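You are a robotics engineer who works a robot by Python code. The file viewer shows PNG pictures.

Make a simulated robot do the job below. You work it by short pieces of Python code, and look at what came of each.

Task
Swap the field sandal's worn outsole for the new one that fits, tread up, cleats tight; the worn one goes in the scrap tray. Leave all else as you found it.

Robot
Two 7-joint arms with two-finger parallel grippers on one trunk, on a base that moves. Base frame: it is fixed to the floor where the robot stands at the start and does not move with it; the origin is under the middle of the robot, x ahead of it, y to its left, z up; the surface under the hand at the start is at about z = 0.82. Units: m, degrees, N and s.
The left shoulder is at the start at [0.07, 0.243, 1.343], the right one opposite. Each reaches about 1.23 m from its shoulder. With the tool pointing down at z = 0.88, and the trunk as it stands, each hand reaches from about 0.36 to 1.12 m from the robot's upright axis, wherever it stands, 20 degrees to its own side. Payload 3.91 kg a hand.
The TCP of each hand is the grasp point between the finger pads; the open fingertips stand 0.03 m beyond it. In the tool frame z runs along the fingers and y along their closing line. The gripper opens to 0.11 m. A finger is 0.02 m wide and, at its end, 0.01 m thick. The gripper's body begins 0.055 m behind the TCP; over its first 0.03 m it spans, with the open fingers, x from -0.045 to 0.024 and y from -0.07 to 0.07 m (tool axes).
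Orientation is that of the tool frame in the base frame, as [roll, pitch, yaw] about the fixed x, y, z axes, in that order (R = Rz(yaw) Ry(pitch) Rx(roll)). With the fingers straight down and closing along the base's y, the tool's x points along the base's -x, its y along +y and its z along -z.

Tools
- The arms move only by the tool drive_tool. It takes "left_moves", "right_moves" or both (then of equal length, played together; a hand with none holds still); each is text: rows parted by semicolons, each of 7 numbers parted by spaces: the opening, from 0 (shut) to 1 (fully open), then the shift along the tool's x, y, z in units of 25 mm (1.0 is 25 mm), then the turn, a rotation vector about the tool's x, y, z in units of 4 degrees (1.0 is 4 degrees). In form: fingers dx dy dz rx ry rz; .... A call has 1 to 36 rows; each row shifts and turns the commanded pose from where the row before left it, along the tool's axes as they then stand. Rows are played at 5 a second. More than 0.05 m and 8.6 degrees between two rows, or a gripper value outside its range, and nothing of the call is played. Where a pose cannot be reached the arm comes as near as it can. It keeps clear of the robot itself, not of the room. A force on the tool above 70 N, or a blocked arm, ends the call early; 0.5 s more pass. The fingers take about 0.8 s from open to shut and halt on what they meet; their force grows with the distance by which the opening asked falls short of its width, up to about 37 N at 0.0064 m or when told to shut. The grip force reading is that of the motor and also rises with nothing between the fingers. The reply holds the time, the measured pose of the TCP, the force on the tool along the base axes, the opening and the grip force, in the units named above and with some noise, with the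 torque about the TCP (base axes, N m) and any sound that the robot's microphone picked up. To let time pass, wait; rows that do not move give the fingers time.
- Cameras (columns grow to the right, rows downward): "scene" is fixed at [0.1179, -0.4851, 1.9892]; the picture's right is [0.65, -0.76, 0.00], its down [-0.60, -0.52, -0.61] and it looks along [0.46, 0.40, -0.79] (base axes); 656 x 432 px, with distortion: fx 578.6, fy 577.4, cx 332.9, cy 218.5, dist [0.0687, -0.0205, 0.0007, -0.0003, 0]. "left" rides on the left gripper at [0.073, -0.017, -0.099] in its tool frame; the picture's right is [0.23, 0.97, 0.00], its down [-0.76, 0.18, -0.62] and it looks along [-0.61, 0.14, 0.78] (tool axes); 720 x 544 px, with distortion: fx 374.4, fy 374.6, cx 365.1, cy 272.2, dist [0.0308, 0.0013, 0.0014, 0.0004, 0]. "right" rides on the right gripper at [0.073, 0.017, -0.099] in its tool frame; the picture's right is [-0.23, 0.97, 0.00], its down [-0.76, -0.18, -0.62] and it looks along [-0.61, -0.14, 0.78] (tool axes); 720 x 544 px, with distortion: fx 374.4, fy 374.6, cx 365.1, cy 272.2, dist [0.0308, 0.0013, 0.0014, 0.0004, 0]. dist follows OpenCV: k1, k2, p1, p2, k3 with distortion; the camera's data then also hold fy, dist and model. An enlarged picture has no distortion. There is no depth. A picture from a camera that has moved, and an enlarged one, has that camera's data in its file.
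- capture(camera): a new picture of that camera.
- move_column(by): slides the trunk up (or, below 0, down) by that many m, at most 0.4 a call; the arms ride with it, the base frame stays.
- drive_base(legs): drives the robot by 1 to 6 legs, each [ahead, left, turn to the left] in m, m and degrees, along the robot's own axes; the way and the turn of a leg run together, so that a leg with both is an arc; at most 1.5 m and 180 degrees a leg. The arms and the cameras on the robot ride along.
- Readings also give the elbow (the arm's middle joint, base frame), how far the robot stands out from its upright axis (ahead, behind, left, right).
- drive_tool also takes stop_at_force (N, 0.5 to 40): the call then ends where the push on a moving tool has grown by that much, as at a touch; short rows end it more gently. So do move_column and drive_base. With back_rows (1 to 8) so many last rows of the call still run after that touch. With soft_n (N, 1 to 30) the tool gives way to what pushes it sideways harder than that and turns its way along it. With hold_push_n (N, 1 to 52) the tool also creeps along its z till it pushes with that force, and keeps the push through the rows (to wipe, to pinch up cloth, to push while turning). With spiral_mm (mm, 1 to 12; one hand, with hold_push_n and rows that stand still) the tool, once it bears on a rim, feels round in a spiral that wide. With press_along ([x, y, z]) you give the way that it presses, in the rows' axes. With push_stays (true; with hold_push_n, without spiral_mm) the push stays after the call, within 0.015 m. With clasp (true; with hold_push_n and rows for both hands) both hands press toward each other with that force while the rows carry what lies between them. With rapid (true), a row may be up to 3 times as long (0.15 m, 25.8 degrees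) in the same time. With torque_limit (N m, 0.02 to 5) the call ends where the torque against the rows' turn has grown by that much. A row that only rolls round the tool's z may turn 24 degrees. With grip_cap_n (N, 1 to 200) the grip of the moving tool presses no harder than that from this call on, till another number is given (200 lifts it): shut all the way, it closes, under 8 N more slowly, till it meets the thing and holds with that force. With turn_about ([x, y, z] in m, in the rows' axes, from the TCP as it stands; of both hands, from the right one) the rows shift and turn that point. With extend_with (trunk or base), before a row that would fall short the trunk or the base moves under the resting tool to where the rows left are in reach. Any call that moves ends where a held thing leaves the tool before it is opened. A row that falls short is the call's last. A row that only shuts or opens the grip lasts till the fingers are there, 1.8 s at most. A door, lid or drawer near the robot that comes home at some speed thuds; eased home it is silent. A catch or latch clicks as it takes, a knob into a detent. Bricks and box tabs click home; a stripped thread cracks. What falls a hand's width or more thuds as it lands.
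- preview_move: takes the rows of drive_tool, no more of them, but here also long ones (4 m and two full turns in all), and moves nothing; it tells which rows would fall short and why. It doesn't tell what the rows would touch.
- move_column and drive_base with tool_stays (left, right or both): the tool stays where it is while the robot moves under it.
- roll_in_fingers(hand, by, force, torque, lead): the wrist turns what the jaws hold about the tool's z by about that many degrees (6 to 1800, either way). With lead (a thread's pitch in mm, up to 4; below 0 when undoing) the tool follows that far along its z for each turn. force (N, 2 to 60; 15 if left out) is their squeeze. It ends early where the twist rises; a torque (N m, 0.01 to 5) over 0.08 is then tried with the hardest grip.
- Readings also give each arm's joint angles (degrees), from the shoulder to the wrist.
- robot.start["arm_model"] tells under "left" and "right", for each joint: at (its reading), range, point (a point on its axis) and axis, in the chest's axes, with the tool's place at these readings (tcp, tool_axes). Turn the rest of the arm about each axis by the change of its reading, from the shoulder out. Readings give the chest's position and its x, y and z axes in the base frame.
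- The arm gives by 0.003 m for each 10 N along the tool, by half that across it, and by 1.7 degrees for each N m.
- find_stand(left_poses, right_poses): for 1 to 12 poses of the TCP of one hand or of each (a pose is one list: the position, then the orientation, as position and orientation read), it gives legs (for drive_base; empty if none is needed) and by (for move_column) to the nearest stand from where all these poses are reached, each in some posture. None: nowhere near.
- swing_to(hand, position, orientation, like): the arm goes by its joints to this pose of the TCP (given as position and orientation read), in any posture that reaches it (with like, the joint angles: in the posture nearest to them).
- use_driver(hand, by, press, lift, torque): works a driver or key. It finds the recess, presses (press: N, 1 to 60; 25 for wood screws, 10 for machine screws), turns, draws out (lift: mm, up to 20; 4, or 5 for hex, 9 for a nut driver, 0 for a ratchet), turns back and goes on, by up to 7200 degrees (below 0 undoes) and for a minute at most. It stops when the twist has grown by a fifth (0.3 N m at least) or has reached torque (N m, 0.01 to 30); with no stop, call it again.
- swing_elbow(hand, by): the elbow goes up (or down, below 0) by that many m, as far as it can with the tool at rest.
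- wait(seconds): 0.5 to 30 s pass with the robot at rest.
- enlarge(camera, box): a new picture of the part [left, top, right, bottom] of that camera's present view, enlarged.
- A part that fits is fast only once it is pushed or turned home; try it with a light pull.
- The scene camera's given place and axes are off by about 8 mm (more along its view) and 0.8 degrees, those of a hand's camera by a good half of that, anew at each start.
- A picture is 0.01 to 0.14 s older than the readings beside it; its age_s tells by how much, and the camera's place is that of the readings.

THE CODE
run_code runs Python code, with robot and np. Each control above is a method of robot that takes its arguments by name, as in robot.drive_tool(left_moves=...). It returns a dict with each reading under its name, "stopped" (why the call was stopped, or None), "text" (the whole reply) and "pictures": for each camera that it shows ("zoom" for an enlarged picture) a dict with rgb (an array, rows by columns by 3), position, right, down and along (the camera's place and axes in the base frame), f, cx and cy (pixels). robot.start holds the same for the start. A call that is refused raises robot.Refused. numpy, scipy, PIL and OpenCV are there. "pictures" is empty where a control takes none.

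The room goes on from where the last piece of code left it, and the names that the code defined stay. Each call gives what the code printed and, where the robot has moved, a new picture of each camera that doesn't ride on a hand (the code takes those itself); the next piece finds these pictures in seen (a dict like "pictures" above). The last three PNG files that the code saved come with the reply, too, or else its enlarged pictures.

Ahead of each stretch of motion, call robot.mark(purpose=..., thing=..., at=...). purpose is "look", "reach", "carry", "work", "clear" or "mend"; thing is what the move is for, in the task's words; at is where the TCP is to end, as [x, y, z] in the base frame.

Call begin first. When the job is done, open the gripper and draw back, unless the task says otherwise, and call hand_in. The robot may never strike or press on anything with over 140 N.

Request:
begin()

```text
The code runs in /workdir/runs/start0.
time_s: 0.0
left_position: [0.8337, 0.2538, 1.122]
left_orientation: [-180.0, 0.3, -179.8]
left_force: [0.8, 0.0, -0.9]
left_moment: [0.0, 0.0, -0.02]
left_gripper_width: 0.11
left_grasp_force: 0.1
left_joint angles: [66.0, 41.6, -58.1, 95.5, 72.8, -105.9, 46.5]
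left_elbow: [0.4688, 0.5784, 1.1887]
right_position: [0.8369, -0.2921, 1.0501]
right_orientation: [-179.9, 0.0, -180.0]
right_force: [0.4, -0.3, -0.3]
right_moment: [-0.02, 0.0, -0.01]
right_gripper_width: 0.1101
right_grasp_force: 0.0
right_joint angles: [63.5, 44.9, -61.9, 93.6, -108.4, 99.1, -137.4]
right_elbow: [0.4407, -0.6006, 1.1778]
trunk travel left (down, up): [-0.788, 0.152]
robot x, y, heading: [0.0007, -0.0012, -0.0]
stands out: [0.898, 0.27, 0.677, 0.698]
chest position: [0.0079, -0.0, 1.3431]
chest axes: [[1.0, 0.0003, -0.0068], [-0.0004, 1.0, -0.0005], [0.0068, 0.0005, 1.0]]
at 0 s; pictures: scene
```

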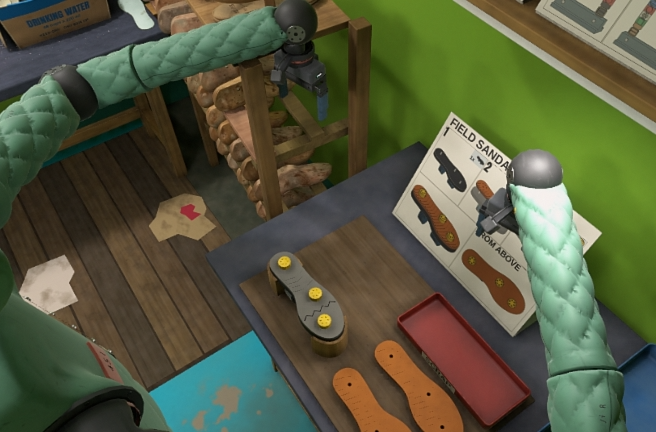

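```python
from PIL import Image
import json
print(robot.start.keys())
print(robot.start['arm_model'])
def sv(p,name):
    Image.fromarray(p['rgb'].astype(np.uint8)).save(name)
r=robot.capture(camera='left'); print(r.keys()); L0=r['pictures']['left']; sv(L0,'l.png')
r=robot.capture(camera='right'); R0=r['pictures']['right']; sv(R0,'r.png')
r=robot.enlarge(camera='scene',box=[380,100,620,350]); Z=r['pictures']['zoom']; sv(Z,'z.png')
print({k:v for k,v in Z.items() if k!='rgb'}, Z['rgb'].shape)
print({k:v for k,v in L0.items() if k!='rgb'})
```

```text
dict_keys(['stopped', 'text', 'time_s', 'left_position', 'left_orientation', 'left_force', 'left_moment', 'left_gripper_width', 'left_grasp_force', 'left_joint angles', 'left_elbow', 'right_position', 'right_orientation', 'right_force', 'right_moment', 'right_gripper_width', 'right_grasp_force', 'right_joint angles', 'right_elbow', 'trunk travel left (down, up)', 'robot x, y, heading', 'stands out', 'chest position', 'chest axes', 'pictures', 'arm_model'])
{'left': {'at': [66.01, 41.56, -58.13, 95.54, 72.76, -105.95, 46.5], 'range': [[-66.0, 170.0], [-23.0, 147.0], [-147.0, 147.0], [2.0, 144.0], [-164.0, 164.0], [-115.0, 115.0], [-172.0, 172.0]], 'point': [[0.0608, 0.1552, 0.0012], [0.0608, 0.2418, 0.0012], [0.172, 0.3495, -0.0473], [0.4586, 0.5771, -0.151], [0.5917, 0.488, -0.1155], [0.815, 0.2515, -0.0185], [0.8159, 0.2515, -0.0735]], 'axis': [[0.0, -1.0, -0.0005], [0.4003, -0.0005, 0.9164], [-0.6857, -0.6636, 0.2992], [-0.019, -0.3946, -0.9187], [-0.658, 0.6967, -0.2856], [-0.7246, -0.6891, -0.0117], [-0.0163, 0.0002, 0.9999]], 'slides': [False, False, False, False, False, False, False], 'tcp': [0.8181, 0.2515, -0.2085], 'tool_axes': [[-0.9999, -0.0011, -0.0163], [-0.0011, 1.0, -0.0002], [0.0163, -0.0002, -0.9999]]}, 'right':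 {'at': [63.45, 44.91, -61.91, 93.63, -108.38, 99.09, -137.41], 'range': [[-66.0, 170.0], [-23.0, 147.0], [-147.0, 147.0], [2.0, 144.0], [-164.0, 164.0], [-115.0, 115.0], [-172.0, 172.0]], 'point': [[0.0608, -0.1565, 0.001], [0.0608, -0.2432, 0.001], [0.1639, -0.3577, -0.0497], [0.433, -0.6017, -0.1625], [0.5741, -0.5196, -0.147], [0.8202, -0.2928, -0.09], [0.8209, -0.2928, -0.145]], 'axis': [[0.0, -1.0, -0.0005], [-0.4408, 0.0004, -0.8976], [0.6357, -0.7059, -0.3126], [0.0906, -0.3339, 0.9383], [0.7248, 0.6682, 0.1678], [-0.6767, 0.7362, -0.0088], [0.0133, 0.0003, -0.9999]], 'slides': [False, False, False, False, False, False, False], 'tcp': [0.8227, -0.2927, -0.28], 'tool_axes': [[-0.9999, -0.0001, -0.0133], [-0.0001, 1.0, 0.0003], [0.0133, 0.0003, -0.9999]]}}
dict_keys(['stopped', 'text', 'taken', 'pictures'])
{'position': array([ 0.1179, -0.4851,  1.9892]), 'right': array([ 0.6524, -0.7579,  0.    ]), 'down': array([-0.6003, -0.5168, -0.6104]), 'along': array([ 0.4626,  0.3982, -0.7921]), 'f': 1013.7, 'cx': 80.3, 'cy': 207.4, 'age_s': 0.015} (437, 656, 3)
{'position': array([0.7608, 0.2364, 1.219 ]), 'right': array([-2.285e-01,  9.735e-01, -4.000e-04]), 'down': array([0.7598, 0.1785, 0.6252]), 'along': array([ 0.6088,  0.1427, -0.7804]), 'f': 374.4, 'cx': 365.1, 'cy': 272.2, 'fy': 374.6, 'dist': array([0.0308, 0.0013, 0.0014, 0.0004, 0.    ]), 'model': 'radial', 'age_s': 0.018}
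at 0 s; pictures: l.png, r.png, z.png
```

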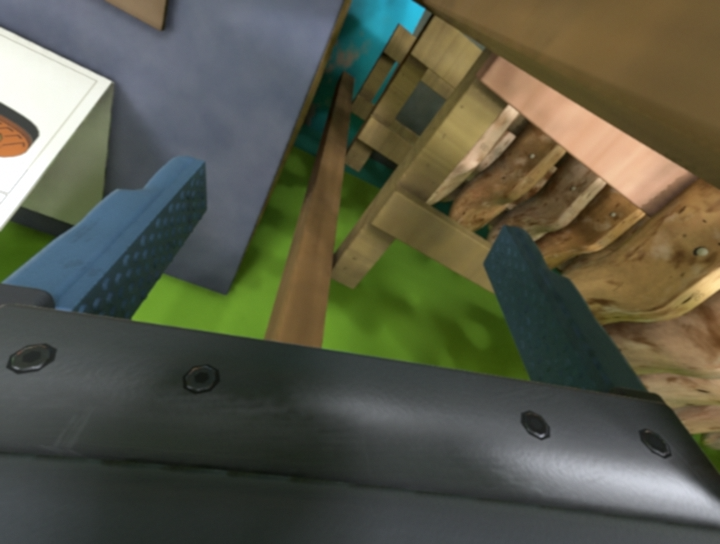

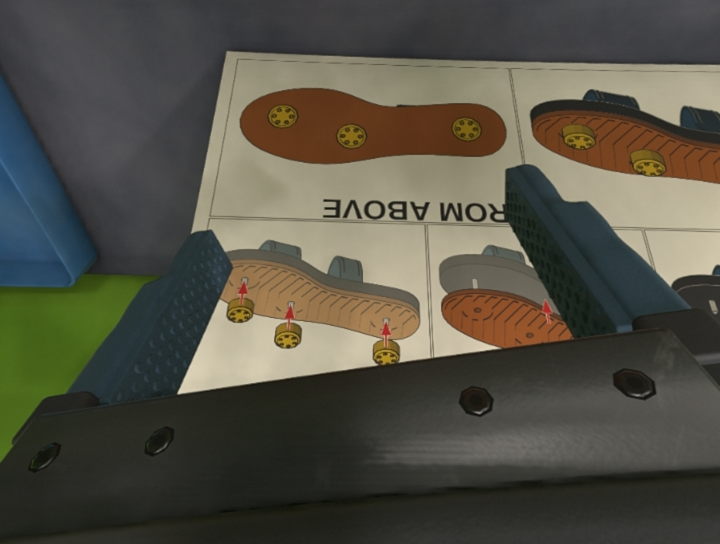

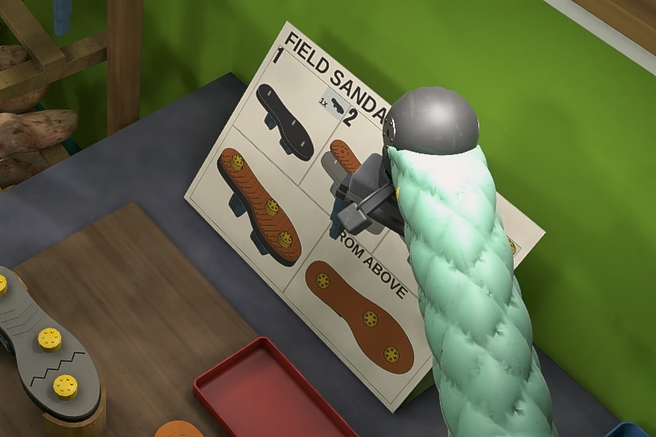

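```python
def zoom(cam,box,name):
    r=robot.enlarge(camera=cam,box=box); Z=r['pictures']['zoom']; sv(Z,name); return Z
Z1=zoom('scene',[240,240,400,360],'z1.png')
Z2=zoom('scene',[310,310,490,432],'z2.png')
Z3=zoom('scene',[400,105,520,205],'z3.png')
```

```text
at 0 s; pictures: z1.png, z2.png, z3.png
```

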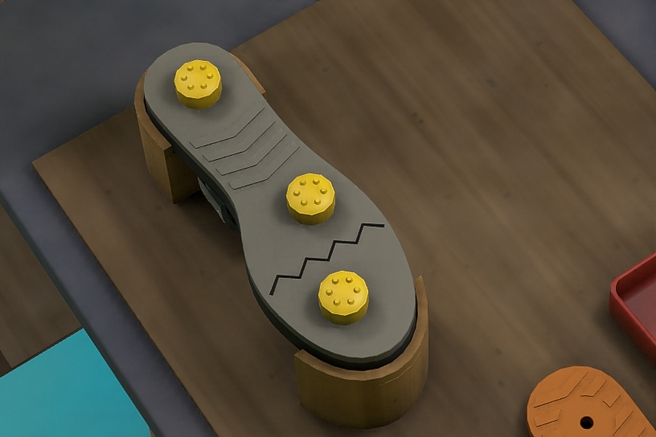

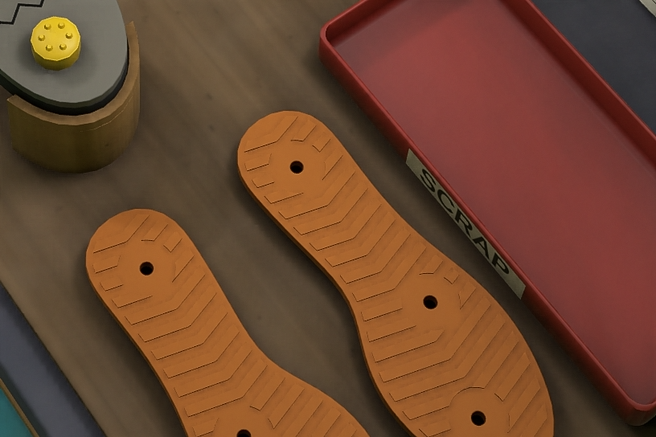

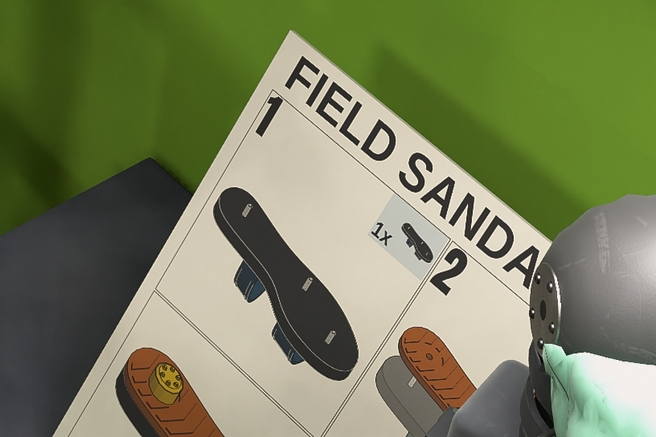

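```python
import cv2
from scipy.spatial.transform import Rotation as Rot
np.set_printoptions(precision=4,suppress=True)
def ray(p,u,v):
    if 'dist' in p and p.get('dist') is not None:
        K=np.array([[p['f'],0,p['cx']],[0,p.get('fy',p['f']),p['cy']],[0,0,1.]])
        x,y=cv2.undistortPoints(np.array([[[u,v]]],float),K,np.array(p['dist'],float))[0,0]
    else:
        x=(u-p['cx'])/p['f'];y=(v-p['cy'])/p.get('fy',p['f'])
    d=x*np.array(p['right'])+y*np.array(p['down'])+np.array(p['along'])
    return np.array(p['position'],float),d/np.linalg.norm(d)
def onz(p,u,v,z):
    o,d=ray(p,u,v); return o+d*(z-o[2])/d[2]
def proj(p,P):
    P=np.atleast_2d(P)-np.array(p['position'])
    x=P@np.array(p['right']);y=P@np.array(p['down']);z=P@np.array(p['along'])
    x=x/z;y=y/z
    if 'dist' in p and p.get('dist') is not None:
        k1,k2,p1,p2,k3=p['dist']; r2=x*x+y*y; g=1+k1*r2+k2*r2*r2+k3*r2**3
        x,y=x*g+2*p1*x*y+p2*(r2+2*x*x), y*g+p1*(r2+2*y*y)+2*p2*x*y
    return np.stack([x*p['f']+p['cx'],y*p.get('fy',p['f'])+p['cy']],1)
def topview(p,z,xr,yr,s=0.001,name=None,grid=0.05):
    # up = +x, left=+y
    xs=np.arange(xr[1],xr[0],-s); ys=np.arange(yr[1],yr[0],-s)
    X,Y=np.meshgrid(xs,ys,indexing='ij')
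    uv=proj(p,np.stack([X.ravel(),Y.ravel(),np.full(X.size,z)],1)).astype(np.float32)
    im=cv2.remap(np.ascontiguousarray(p['rgb'].astype(np.uint8)),uv[:,0].reshape(X.shape),uv[:,1].reshape(X.shape),cv2.INTER_CUBIC)
    out=im.copy()
    if grid:
        for x in np.arange(np.ceil(xr[0]/grid)*grid,xr[1],grid):
            i=int(round((xr[1]-x)/s)); cv2.line(out,(0,i),(12,i),(255,255,255),1); cv2.putText(out,'%.2f'%x,(12,i+4),0,0.4,(255,255,255),1)
            for y in np.arange(np.ceil(yr[0]/grid)*grid,yr[1],grid):
                j=int(round((yr[1]-y)/s)); cv2.drawMarker(out,(j,i),(255,255,255),cv2.MARKER_CROSS,5,1)
        for y in np.arange(np.ceil(yr[0]/grid)*grid,yr[1],grid):
            j=int(round((yr[1]-y)/s)); cv2.putText(out,'%.2f'%y,(j-16,12),0,0.4,(255,255,255),1)
    if name: Image.fromarray(out).save(name)
    return im
S0=robot.capture(camera='scene')['pictures']['scene']
topview(S0,0.83,(0.3,1.05),(-0.65,0.35),0.001,'t.png')
for n,(u,v) in dict(heel=(198,79),mid=(311,193),toe=(343,291)).items():
    print(n,[onz(Z1,u,v,z) for z in (0.88,0.9,0.92)])
for (u,v) in [(296.5,167),(430,302),(478,418),(147,268.5),(243,435)]:
    print(onz(Z2,u,v,0.835))
Z4=zoom('right',[200,40,520,280],'z2.png')
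Z5=zoom('right',[200,200,600,400],'z3.png')
```

```text
heel [array([0.5991, 0.0751, 0.88  ]), array([0.5904, 0.065 , 0.9   ]), array([0.5817, 0.0549, 0.92  ])]
mid [array([ 0.5841, -0.0332,  0.88  ]), array([ 0.5757, -0.0413,  0.9   ]), array([ 0.5673, -0.0495,  0.92  ])]
toe [array([ 0.5473, -0.0911,  0.88  ]), array([ 0.5395, -0.0982,  0.9   ]), array([ 0.5318, -0.1053,  0.92  ])]
[ 0.5929 -0.2391  0.835 ]
[ 0.5772 -0.3455  0.835 ]
[ 0.5409 -0.4027  0.835 ]
[ 0.4881 -0.2119  0.835 ]
[ 0.4501 -0.3112  0.835 ]
at 0 s; pictures: t.png, z2.png, z3.png
```

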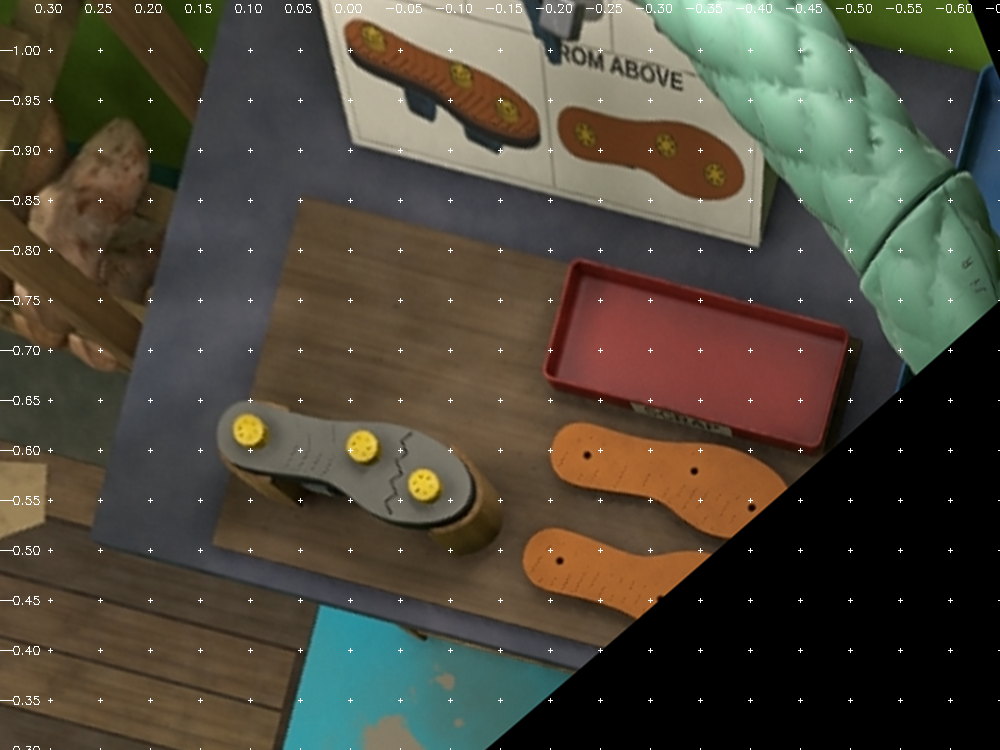

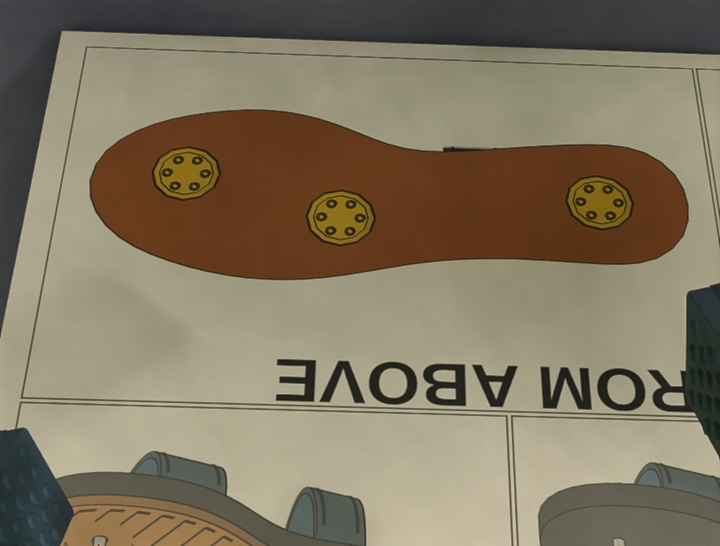

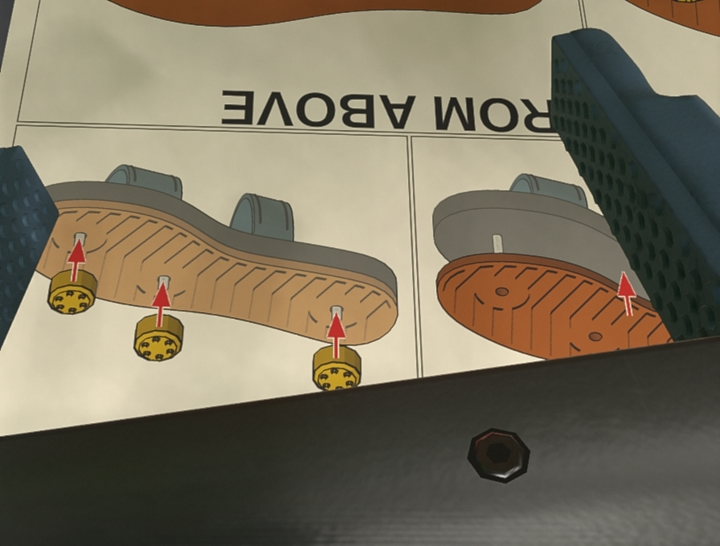

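```python
ST=dict(robot.start)
LOG=[]
def upd(r):
    for k,v in r.items():
        if k!='pictures': ST[k]=v
    LOG.append({k:v for k,v in r.items() if k!='pictures'})
    return r
def pose(h):
    return np.array(ST[h+'_position'],float),Rot.from_euler('xyz',ST[h+'_orientation'],degrees=True)
def down(yaw): return Rot.from_euler('xyz',[180,0,yaw],degrees=True)
OPEN={'left':1.0,'right':1.0}
def show(r,hs=('left','right')):
    print('t',r.get('time_s'),'stopped:',r['stopped'])
    for h in hs:
        print(h,r[h+'_position'],r[h+'_orientation'],'F',r[h+'_force'],'M',r[h+'_moment'],'w',r[h+'_gripper_width'],'g',r[h+'_grasp_force'],'q',r[h+'_joint angles'])
    for k in r:
        if k not in robot.start: print(k,r[k])
def path(p0,R0,pts,R1,o0,o1,vmax=0.04,wmax=7.5,n=None,blend=0.03,rspan=(0,1),ospan=(0,1)):
    P=[np.array(p0,float)]+[np.array(p,float) for p in pts]
    D=[P[0]]
    for i in range(1,len(P)-1):
        a,b,c=P[i-1],P[i],P[i+1]
        la,lc=np.linalg.norm(a-b),np.linalg.norm(c-b)
        A=b+(a-b)/la*min(blend,la/2);C=b+(c-b)/lc*min(blend,lc/2)
        for t in np.linspace(0,1,15): D.append((1-t)**2*A+2*t*(1-t)*b+t*t*C)
    D.append(P[-1]);D=np.array(D)
    s=np.r_[0,np.cumsum(np.linalg.norm(np.diff(D,axis=0),axis=1)+1e-9)]
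    rv=(R0.inv()*R1).as_rotvec()
    def build(n):
        t=(np.arange(n)+0.5)/n
        v=np.minimum(1,np.minimum(t,1-t)/0.25); u=np.cumsum(v)/v.sum()
        out=[]
        for x in u:
            p=np.array([np.interp(x*s[-1],s,D[:,k]) for k in range(3)])
            xr=np.clip((x-rspan[0])/(rspan[1]-rspan[0]),0,1); xo=np.clip((x-ospan[0])/(ospan[1]-ospan[0]),0,1)
            out.append((p,R0*Rot.from_rotvec(rv*xr),o0+(o1-o0)*xo))
        return out
    if n: return build(n)
    for n in range(1,37):
        out=build(n); ok=True; pp,RR=P[0],R0
        for p,R,o in out:
            if np.linalg.norm(p-pp)>vmax or np.degrees((RR.inv()*R).magnitude())>wmax: ok=False
            pp,RR=p,R
        if ok: return out
    raise Exception('too long')
def rows(p0,R0,seq):
    out=[];pp,RR=p0,R0
    for p,R,o in seq:
        d=RR.inv().apply(p-pp)/0.025; w=np.degrees((RR.inv()*R).as_rotvec())/4
        out.append('%.4f %.4f %.4f %.4f %.4f %.4f %.4f'%(o,*d,*w)); pp,RR=p,R
    return '; '.join(out)
def go(h,pts,R1=None,w=None,vmax=0.04,wmax=7.5,hold=0,blend=0.03,rspan=(0,1),ospan=(0,1),preview=False,**kw):
    p0,R0=pose(h)
    if np.ndim(pts)==1: pts=[pts]
    if R1 is None: R1=R0
    o1=OPEN[h] if w is None else w/0.11
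    seq=path(p0,R0,pts,R1,OPEN[h],o1,vmax,wmax,blend=blend,rspan=rspan,ospan=ospan)
    seq+= [seq[-1]]*hold
    t=rows(p0,R0,seq)
    if preview:
        r=robot.preview_move(**{h+'_moves':t}); print(len(seq),r['text']); return r
    r=upd(robot.drive_tool(**{h+'_moves':t},**kw)); OPEN[h]=o1; show(r,(h,)); return r
def grip(h,w,n=1,**kw):
    r=upd(robot.drive_tool(**{h+'_moves':'; '.join(['%.4f 0 0 0 0 0 0'%(w/0.11)]*n)},**kw)); OPEN[h]=w/0.11; show(r,(h,)); return r
def cap(c,name=None):
    p=robot.capture(camera=c)['pictures'][c]
    if c!='scene': p['tcp']=pose(c)
    if name: sv(p,name)
    return p
def zoom(cam,box,name=None):
    Z=robot.enlarge(camera=cam,box=[int(round(b)) for b in box])['pictures']['zoom']
    if cam!='scene': Z['tcp']=pose(cam)
    if name: sv(Z,name)
    return Z
def tri(obs):
    A=np.zeros((3,3));b=np.zeros(3);rs=[ray(*o) for o in obs]
    for o,d in rs:
        M=np.eye(3)-np.outer(d,d);A+=M;b+=M@o
    X=np.linalg.solve(A,b)
    return X,[round(float(np.linalg.norm(np.cross(X-o,d))),4) for o,d in rs]
tgt=[0.591,0.066,1.0]
go('left',[[0.62,0.09,1.05],tgt],down(167),w=0.055,preview=True)
robot.mark(purpose='reach',thing='heel cleat',at=[0.591,0.066,0.92])
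r=go('left',[[0.62,0.09,1.05],tgt],down(167),w=0.055)
print(r['text'])
L1=cap('left','l.png')
```

```text
12 every row is in reach
t 3.5 stopped: None
left [0.5902, 0.0635, 1.0018] [-179.9, -0.3, 166.9] F [0.1, -0.6, 0.0] M [-0.04, -0.03, -0.01] w 0.056 g 0.1 q [58.7, 37.7, -72.5, 123.6, 67.8, -100.8, 66.8]
left joints allow a turn about the tool's z of [240.0, -110.0]
the left forearm leant on something, up to 21 N 
time_s: 3.5
left_position: [0.5902, 0.0635, 1.0018]
left_orientation: [-179.9, -0.3, 166.9]
left_force: [0.1, -0.6, 0.0]
left_moment: [-0.04, -0.03, -0.01]
left_gripper_width: 0.056
left_grasp_force: 0.1
left_joint angles: [58.7, 37.7, -72.5, 123.6, 67.8, -100.8, 66.8]
left_elbow: [0.4566, 0.5464, 1.1193]
right_position: [0.8376, -0.2924, 1.0508]
right_orientation: [-179.9, -0.1, -180.0]
right_force: [0.2, 0.0, -0.3]
right_moment: [0.0, -0.02, -0.02]
right_gripper_width: 0.1101
right_grasp_force: 0.0
right_joint angles: [63.5, 45.1, -61.8, 94.2, -108.3, 99.2, -137.2]
right_elbow: [0.4395, -0.602, 1.179]
left joints allow a turn about the tool's z of: [240.0, -110.0]
the left forearm leant on something, up to 21 N
trunk travel left (down, up): [-0.788, 0.152]
robot x, y, heading: [0.0007, -0.0012, -0.0]
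stands out: [0.898, 0.27, 0.633, 0.702]
chest position: [0.0136, -0.0029, 1.3403]
chest axes: [[1.0, 0.0003, -0.0097], [-0.0003, 1.0, 0.001], [0.0098, -0.001, 1.0]]
at 4 s; pictures: scene, l.png
```

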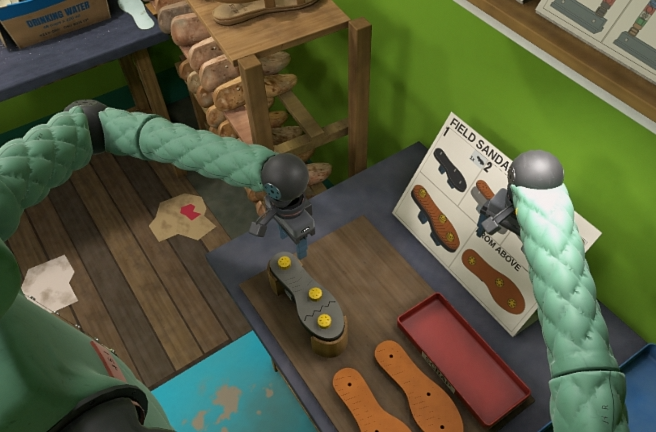

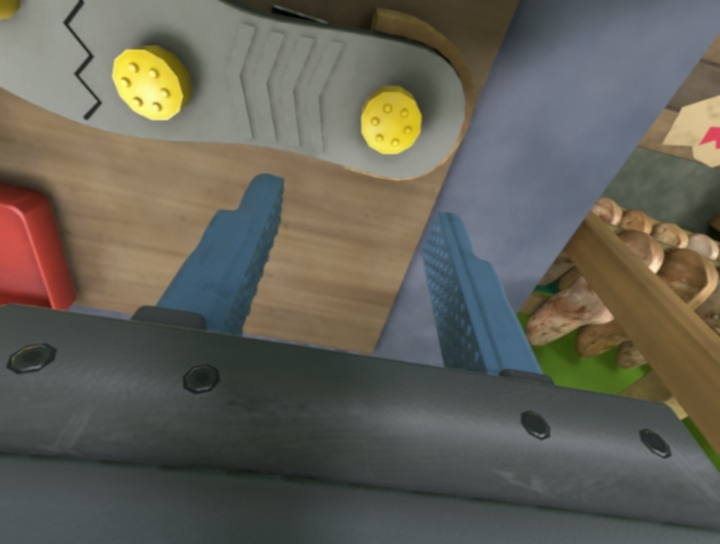

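```python
S1=cap('scene')
Za=zoom('scene',[150,0,420,200],'z1.png')
for z in (1.1,1.15,1.2,1.25): print(z,[onz(S1,u,v,z) for u,v in [(245,63),(360,22),(190,0)]])
a=np.hstack([S0['rgb'][0:240,130:430],S1['rgb'][0:240,130:430]]).astype(np.uint8)
Image.fromarray(a).resize((1500,600),Image.BICUBIC).save('cmp.png')
def fk(h,q=None):
    m=robot.start['arm_model'][h]; q=ST[h+'_joint angles'] if q is None else q
    R=Rot.identity();t=np.zeros(3);pts=[]
    for i in range(7):
        p=np.array(m['point'][i]);a=np.array(m['axis'][i])
        pts.append(R.apply(p)+t)
        Ri=Rot.from_rotvec(a*np.radians(q[i]-m['at'][i]))
        t=R.apply(p-Ri.apply(p))+t;R=R*Ri
    pts.append(R.apply(m['tcp'])+t)
    return np.array(pts)@np.array(ST['chest axes'])+np.array(ST['chest position'])
print(fk('left'))
print(tri([(Z1,198,79),(L1,391,122)]),tri([(Z1,311,193),(L1,146,84)]))
```

```text
1.1 [array([0.8603, 0.4357, 1.1   ]), array([1.1741, 0.3309, 1.1   ]), array([0.9504, 0.739 , 1.1   ])]
1.15 [array([0.8185, 0.3839, 1.15  ]), array([1.1147, 0.285 , 1.15  ]), array([0.9036, 0.6702, 1.15  ])]
1.2 [array([0.7768, 0.3322, 1.2   ]), array([1.0553, 0.2391, 1.2   ]), array([0.8568, 0.6013, 1.2   ])]
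1.25 [array([0.735 , 0.2804, 1.25  ]), array([0.9959, 0.1933, 1.25  ]), array([0.81  , 0.5325, 1.25  ])]
[[0.0744 0.1523 1.3411]
 [0.0743 0.2389 1.3412]
 [0.1838 0.3383 1.2743]
 [0.4635 0.5421 1.1165]
 [0.5253 0.391  1.1326]
 [0.5835 0.0627 1.1962]
 [0.5836 0.0627 1.1412]
 [0.5837 0.0628 1.0062]]
(array([0.5905, 0.0781, 0.8771]), [0.0095, 0.0095]) (array([ 0.5653, -0.0417,  0.9027]), [0.0088, 0.0088])
at 4 s; pictures: z1.png, cmp.png
```

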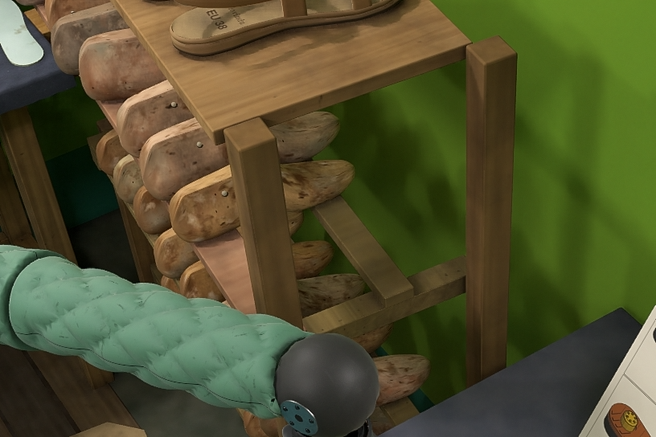

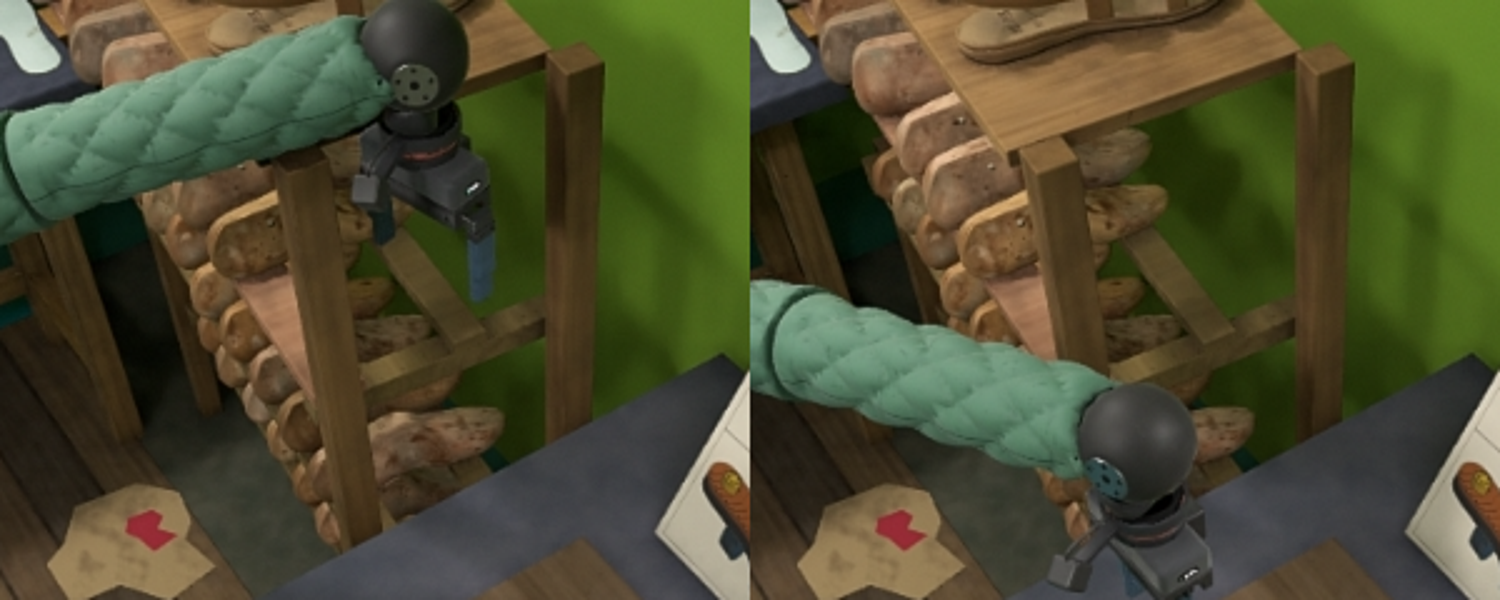

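```python
for z in (0.88,0.89,0.9,0.91,0.92):
    a=onz(L1,391,122,z);b=onz(L1,146,84,z);print(z,a,b,np.linalg.norm(a-b), np.linalg.norm(onz(Z1,198,79,z)-onz(Z1,311,193,z)))
L1a=zoom('left',[330,70,450,160],'z1.png')
L1b=zoom('left',[90,35,210,125],'z2.png')
L1c=zoom('left',[220,150,500,360],'z3.png')
print({k:v for k,v in L1a.items() if k!='rgb'})
```

```text
0.88 [0.5801 0.0805 0.88  ] [ 0.5613 -0.0504  0.88  ] 0.132262570043847 0.10930900363203527
0.89 [0.5772 0.0799 0.89  ] [ 0.5592 -0.0451  0.89  ] 0.1262642675475274 0.1083235275805383
0.9 [0.5742 0.0792 0.9   ] [ 0.5571 -0.0398  0.9   ] 0.1202659650512078 0.10733805152904152
0.91 [0.5713 0.0785 0.91  ] [ 0.555  -0.0346  0.91  ] 0.11426766255488821 0.10635257547754454
0.92 [0.5683 0.0779 0.92  ] [ 0.5529 -0.0293  0.92  ] 0.10826936005856862 0.10536709942604769
{'position': array([0.5151, 0.0657, 1.1005]), 'right': array([0.001 , 1.    , 0.0011]), 'down': array([ 0.7858, -0.0015,  0.6185]), 'along': array([ 0.6185,  0.0001, -0.7858]), 'f': 2253.5, 'cx': 211.0, 'cy': 1213.8, 'age_s': 0.046, 'tcp': (array([0.5902, 0.0635, 1.0018]), Rotation.from_matrix(array([[-0.974 ,  0.2266, -0.0055],
                            [ 0.2266,  0.974 , -0.0005],
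                            [ 0.0052, -0.0017, -1.    ]])))}
at 4 s; pictures: z1.png, z2.png, z3.png
```

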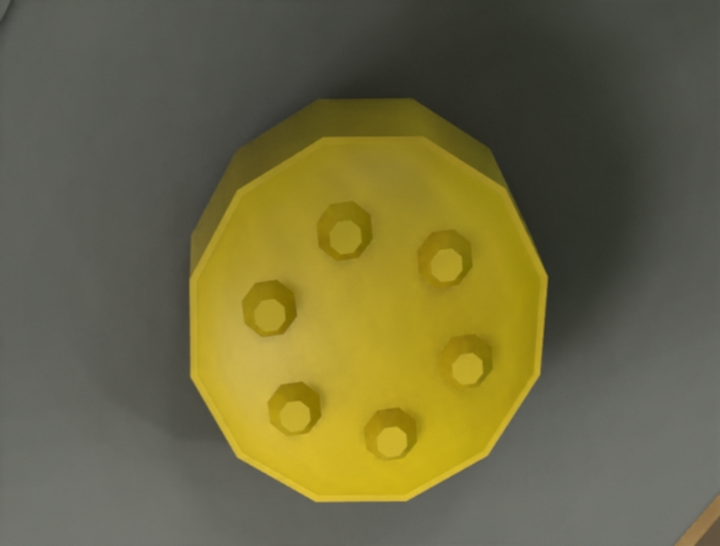

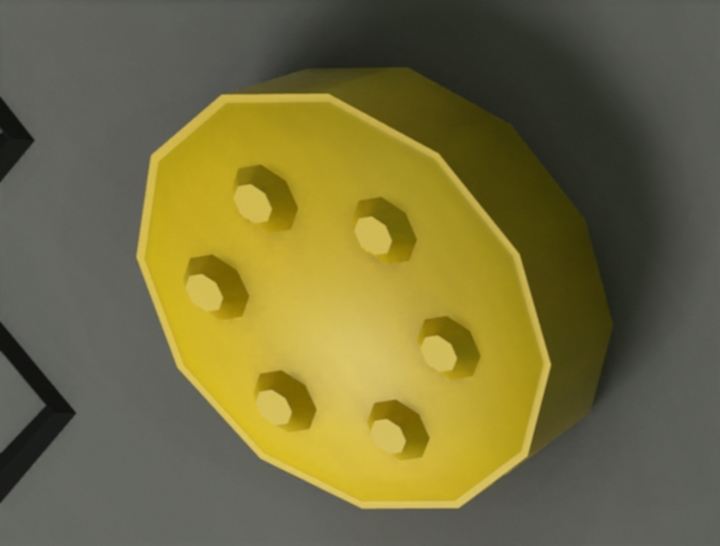

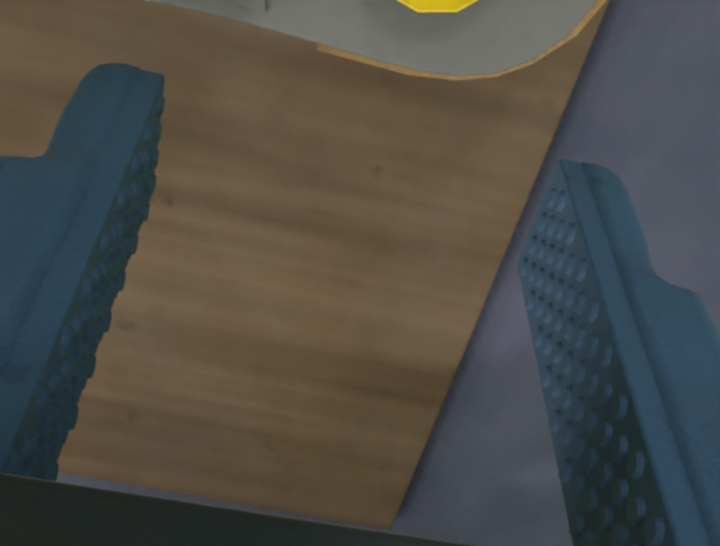

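```python
def totool(p):
    t,R=p['tcp']; q=dict(p)
    q['position']=R.inv().apply(np.array(p['position'])-t)
    for k in ('right','down','along'): q[k]=R.inv().apply(p[k])
    return q
q=totool(L1c);print(q['position'],q['right'],q['down'],q['along'])
for u,v in [(163,75),(560,160),(519,265)]: print(onz(q,u,v,0.03))
F1=zoom('left',[200,160,320,260],'z1.png')
F2=zoom('left',[390,195,510,295],'z2.png')
print(proj(totool(F1),[[0.01,-0.028,0.03],[-0.01,-0.028,0.03]]),proj(totool(F2),[[0.01,0.028,0.03],[-0.01,0.028,0.03]]))
Zs=zoom('scene',[240,195,350,295],'z3.png')
t,R=pose('left')
print(proj(Zs,t+R.apply([[0,-0.033,0.03],[0,0.033,0.03]])))
```

```text
[ 0.0742 -0.0151 -0.0983] [ 0.2257  0.9742 -0.0016] [-0.7624  0.1756 -0.6228] [-0.6065  0.1416  0.7824]
[ 0.0107 -0.0306  0.03  ]
[0.0105 0.0287 0.03  ]
[-0.0093  0.0288  0.03  ]
[[525.5866 117.0166]
 [496.7419 366.2851]] [[281.5593  91.8765]
 [193.3419 315.4688]]
[[311.3363 257.5255]
 [237.8144 168.9138]]
at 4 s; pictures: z1.png, z2.png, z3.png
```

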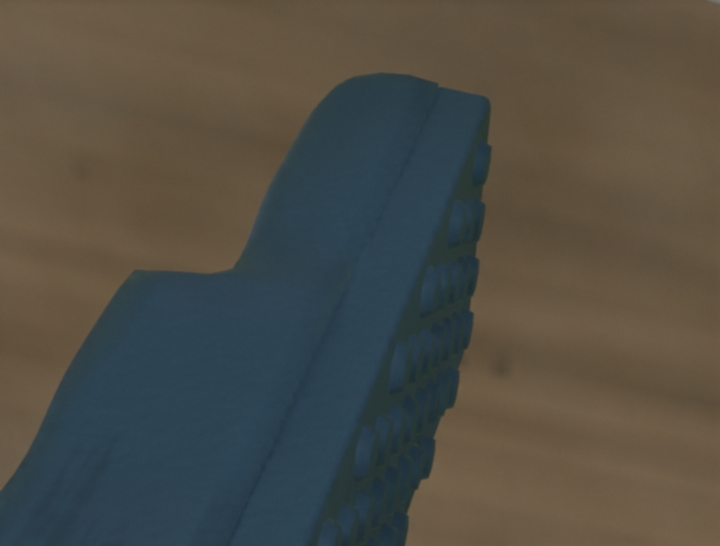

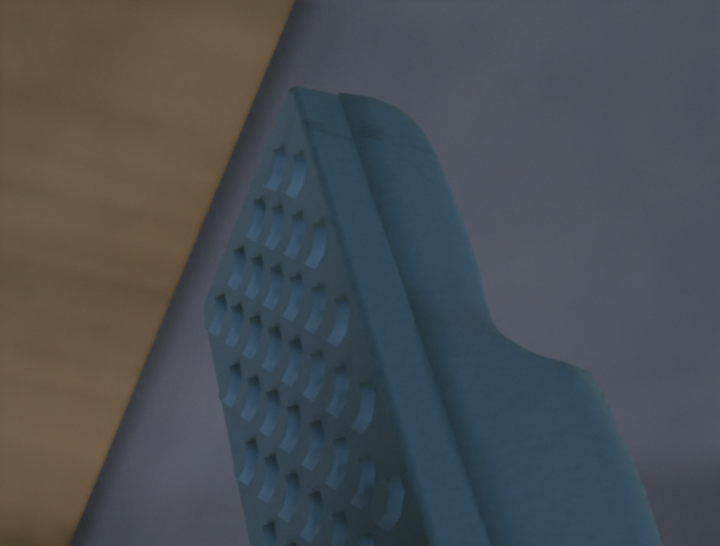

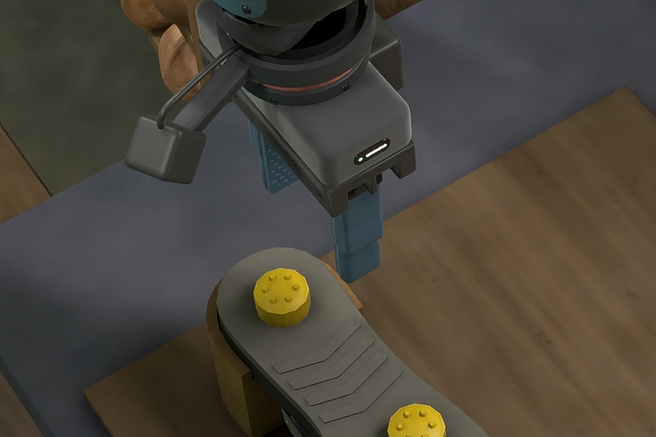

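```python
for i in range(4):
    r=robot.capture(camera='left'); p=r['pictures']['left']; print(p['position'],p['along'],p['right'],r['text'][:200])
# correct the scene camera by a rotation about its centre
o,d=ray(Zs,359,272)
Pt=np.array(L1a['position'])+R.apply(np.array([0,-0.033,0.03])-np.array([0.073,-0.017,-0.099]))
e=(Pt-o)/np.linalg.norm(Pt-o); SC=Rot.from_rotvec(np.cross(d,e))
def fixs(p):
    q=dict(p)
    for k in ('right','down','along'): q[k]=SC.apply(p[k])
    return q
hv=[(325,137),(424,136),(505,186),(548,276),(541,373),(488,455),(408,501),(316,501),(238,458),(191,377),(190,280),(239,188)]
mv=[(222,95),(329,94),(439,152),(519,253),(551,364),(528,456),(459,507),(362,507),(260,458),(177,367),(137,257),(151,156)]
print(tri([(fixs(Zs),281,291),(L1a,366,326)]),tri([(fixs(Z1),311,192),(L1b,338,311)]))
for z in (0.92,0.925,0.93):
    for p,vs in ((L1a,hv),(L1b,mv)):
        X=np.array([onz(p,u,v,z) for u,v in vs]);c=X.mean(0)
        print(z,c,np.linalg.norm(X-c,axis=1).mean(),np.linalg.norm(X-c,axis=1).std(),np.degrees(np.angle(np.exp(12j*np.arctan2(X[:,1]-c[1],X[:,0]-c[0])).mean()))/12)
    print([onz(fixs(Z1),u,v,z) for u,v in [(198,78),(311,192),(343,291)]])
# cleat height from the lower edge
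for (p,top,bot) in [(L1b,(439,152),(513,123)),(L1b,(329,94),(408,67)),(L1b,(551,364),(612,321)),(L1a,(424,136),(414,98))]:
    T=onz(p,*top,0.925); zs=np.arange(0.9,0.925,0.0001); e=[np.linalg.norm((onz(p,*bot,z)-T)[:2]) for z in zs]; print(0.925-zs[np.argmin(e)],min(e))
```

```text
[0.5151 0.0657 1.1005] [ 0.6185  0.0001 -0.7858] [0.001  1.     0.0011] taken
[0.5151 0.0657 1.1005] [ 0.6185  0.0001 -0.7858] [0.001  1.     0.0011] taken
[0.5151 0.0657 1.1005] [ 0.6185  0.0001 -0.7858] [0.001  1.     0.0011] taken
[0.5151 0.0657 1.1005] [ 0.6185  0.0001 -0.7858] [0.001  1.     0.0011] taken
(array([0.567 , 0.0773, 0.9283]), [0.0003, 0.0003]) (array([ 0.5538, -0.0266,  0.926 ]), [0.0012, 0.0012])
0.92 [0.5694 0.078  0.92  ] 0.014260441846379377 4.346973698908069e-05 -14.543152797185309
0.92 [ 0.5539 -0.0287  0.92  ] 0.01416835013976808 4.8591829192856186e-05 -14.731668178005178
[array([0.5717, 0.0818, 0.92  ]), array([ 0.5576, -0.0241,  0.92  ]), array([ 0.5218, -0.0813,  0.92  ])]
0.925 [0.5679 0.0777 0.925 ] 0.013865415756451976 4.226558915007029e-05 -14.543152797185334
0.925 [ 0.5528 -0.0261  0.925 ] 0.013775875066644322 4.7245795143188745e-05 -14.731668178005252
[array([0.5696, 0.0791, 0.925 ]), array([ 0.5555, -0.0263,  0.925 ]), array([ 0.5199, -0.0832,  0.925 ])]
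0.93 [0.5664 0.0773 0.93  ] 0.01347038966652457 4.106144131103013e-05 -14.543152797185344
0.93 [ 0.5517 -0.0235  0.93  ] 0.013383399993520539 4.5899761093508016e-05 -14.731668178005227
[array([0.5675, 0.0765, 0.93  ]), array([ 0.5535, -0.0285,  0.93  ]), array([ 0.518 , -0.0851,  0.93  ])]
0.012600000000001388 0.0001645064771881825
0.012300000000001421 4.971891783462616e-05
0.01240000000000141 0.0001135035981717679
0.011700000000001487 0.00012658975187713323
at 4 s; pictures: none, as the robot has not moved
```

```python
CAMT={'left':np.array([0.073,-0.017,-0.099]),'right':np.array([0.073,0.017,-0.099])}
robot.mark(purpose='reach',thing='heel cleat',at=[0.568,0.078,0.948])
ST['left_position']=[0.5905,0.0655,1.001]
r=go('left',[0.568,0.0783,0.968],down(150.4),w=0.04,vmax=0.02)
L2=cap('left','l.png')
print(totool(L2)['position'])
c=proj(L2,[0.5673,0.0775,0.927])[0]
L2a=zoom('left',[c[0]-80,c[1]-60,c[0]+80,c[1]+60],'z1.png')
```

```text
t 4.5 stopped: None
left [0.5671, 0.078, 0.9676] [179.8, 0.2, 150.4] F [0.2, -0.1, 0.0] M [0.0, 0.03, -0.01] w 0.0398 g 0.0 q [57.4, 40.2, -76.2, 125.7, 64.6, -97.3, 51.2]
left joints allow a turn about the tool's z of [230.0, -130.0]
[ 0.074  -0.0168 -0.0984]
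at 5 s; pictures: scene, l.png, z1.png
```

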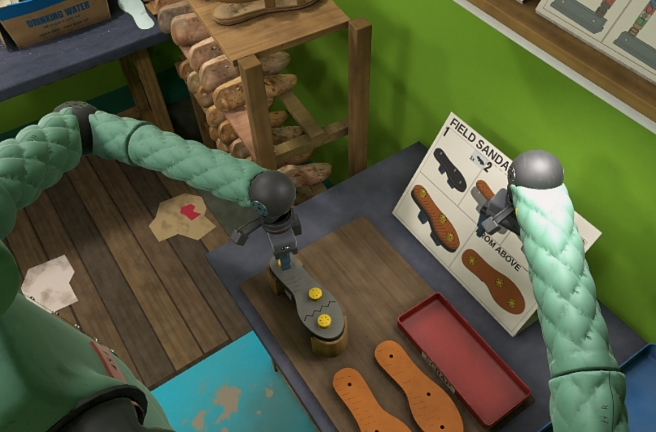

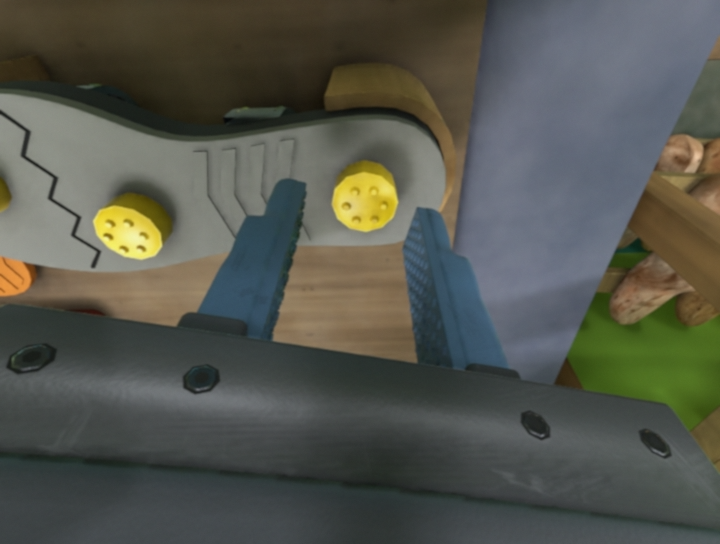

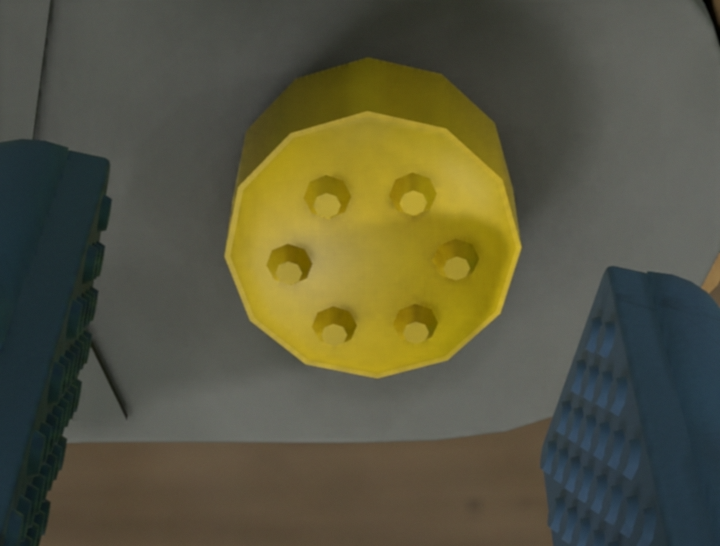

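```python
hv2=[(368,111),(447,128),(504,180),(521,246),(501,313),(447,361),(377,378),(305,365),(249,321),(225,256),(238,186),(290,133)]
def poly(p,vs,z):
    X=np.array([onz(p,u,v,z) for u,v in vs]);c=X.mean(0)
    return c,round(np.linalg.norm(X-c,axis=1).mean(),5),round(np.degrees(np.angle(np.exp(12j*np.arctan2(X[:,1]-c[1],X[:,0]-c[0])).mean()))/12,1)
for z in (0.922,0.925,0.928,0.931): print(poly(L1a,hv,z),poly(L2a,hv2,z))
L2b=zoom('left',[60,170,220,290],'z2.png')
L2c=zoom('left',[150,50,470,290],'z3.png')
def nomtool(p,h):
    # camera data in the tool frame, from the nominal mount
    q=dict(p); s=1 if h=='left' else -1
    q['position']=CAMT[h]; q['right']=np.array([s*0.2265,0.974,0]); q['along']=np.array([-0.6075,s*0.1413,0.7816]); q['down']=np.cross(q['along'],q['right'])
    return q
q=totool(L2a);print(q['right'],q['down'],q['along'])
q=nomtool(L2a,'left')
print([onz(q,u,v,0.03) for u,v in [(110,159),(608,266),(541,462)]])
print([poly(q,hv2,z) for z in (0.039,0.041,0.043)])
```

```text
(array([0.5688, 0.0779, 0.922 ]), np.float64(0.0141), np.float64(-14.5)) (array([0.5682, 0.0783, 0.922 ]), np.float64(0.01418), np.float64(-14.7))
(array([0.5679, 0.0777, 0.925 ]), np.float64(0.01387), np.float64(-14.5)) (array([0.5666, 0.0788, 0.925 ]), np.float64(0.01388), np.float64(-14.7))
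(array([0.567 , 0.0775, 0.928 ]), np.float64(0.01363), np.float64(-14.5)) (array([0.5651, 0.0792, 0.928 ]), np.float64(0.01359), np.float64(-14.7))
(array([0.5661, 0.0773, 0.931 ]), np.float64(0.01339), np.float64(-14.5)) (array([0.5635, 0.0797, 0.931 ]), np.float64(0.01329), np.float64(-14.7))
[ 0.2277  0.9737 -0.0007] [-0.7629  0.178  -0.6215] [-0.605   0.1422  0.7834]
[array([ 0.0091, -0.0244,  0.03  ]), array([0.0089, 0.0185, 0.03  ]), array([-0.0121,  0.0188,  0.03  ])]
[(array([ 0.001 , -0.0004,  0.039 ]), np.float64(0.0136), np.float64(-14.9)), (array([-0.0001, -0.0001,  0.041 ]), np.float64(0.0138), np.float64(-14.9)), (array([-0.0011,  0.0001,  0.043 ]), np.float64(0.014), np.float64(-14.9))]
at 5 s; pictures: z2.png, z3.png
```

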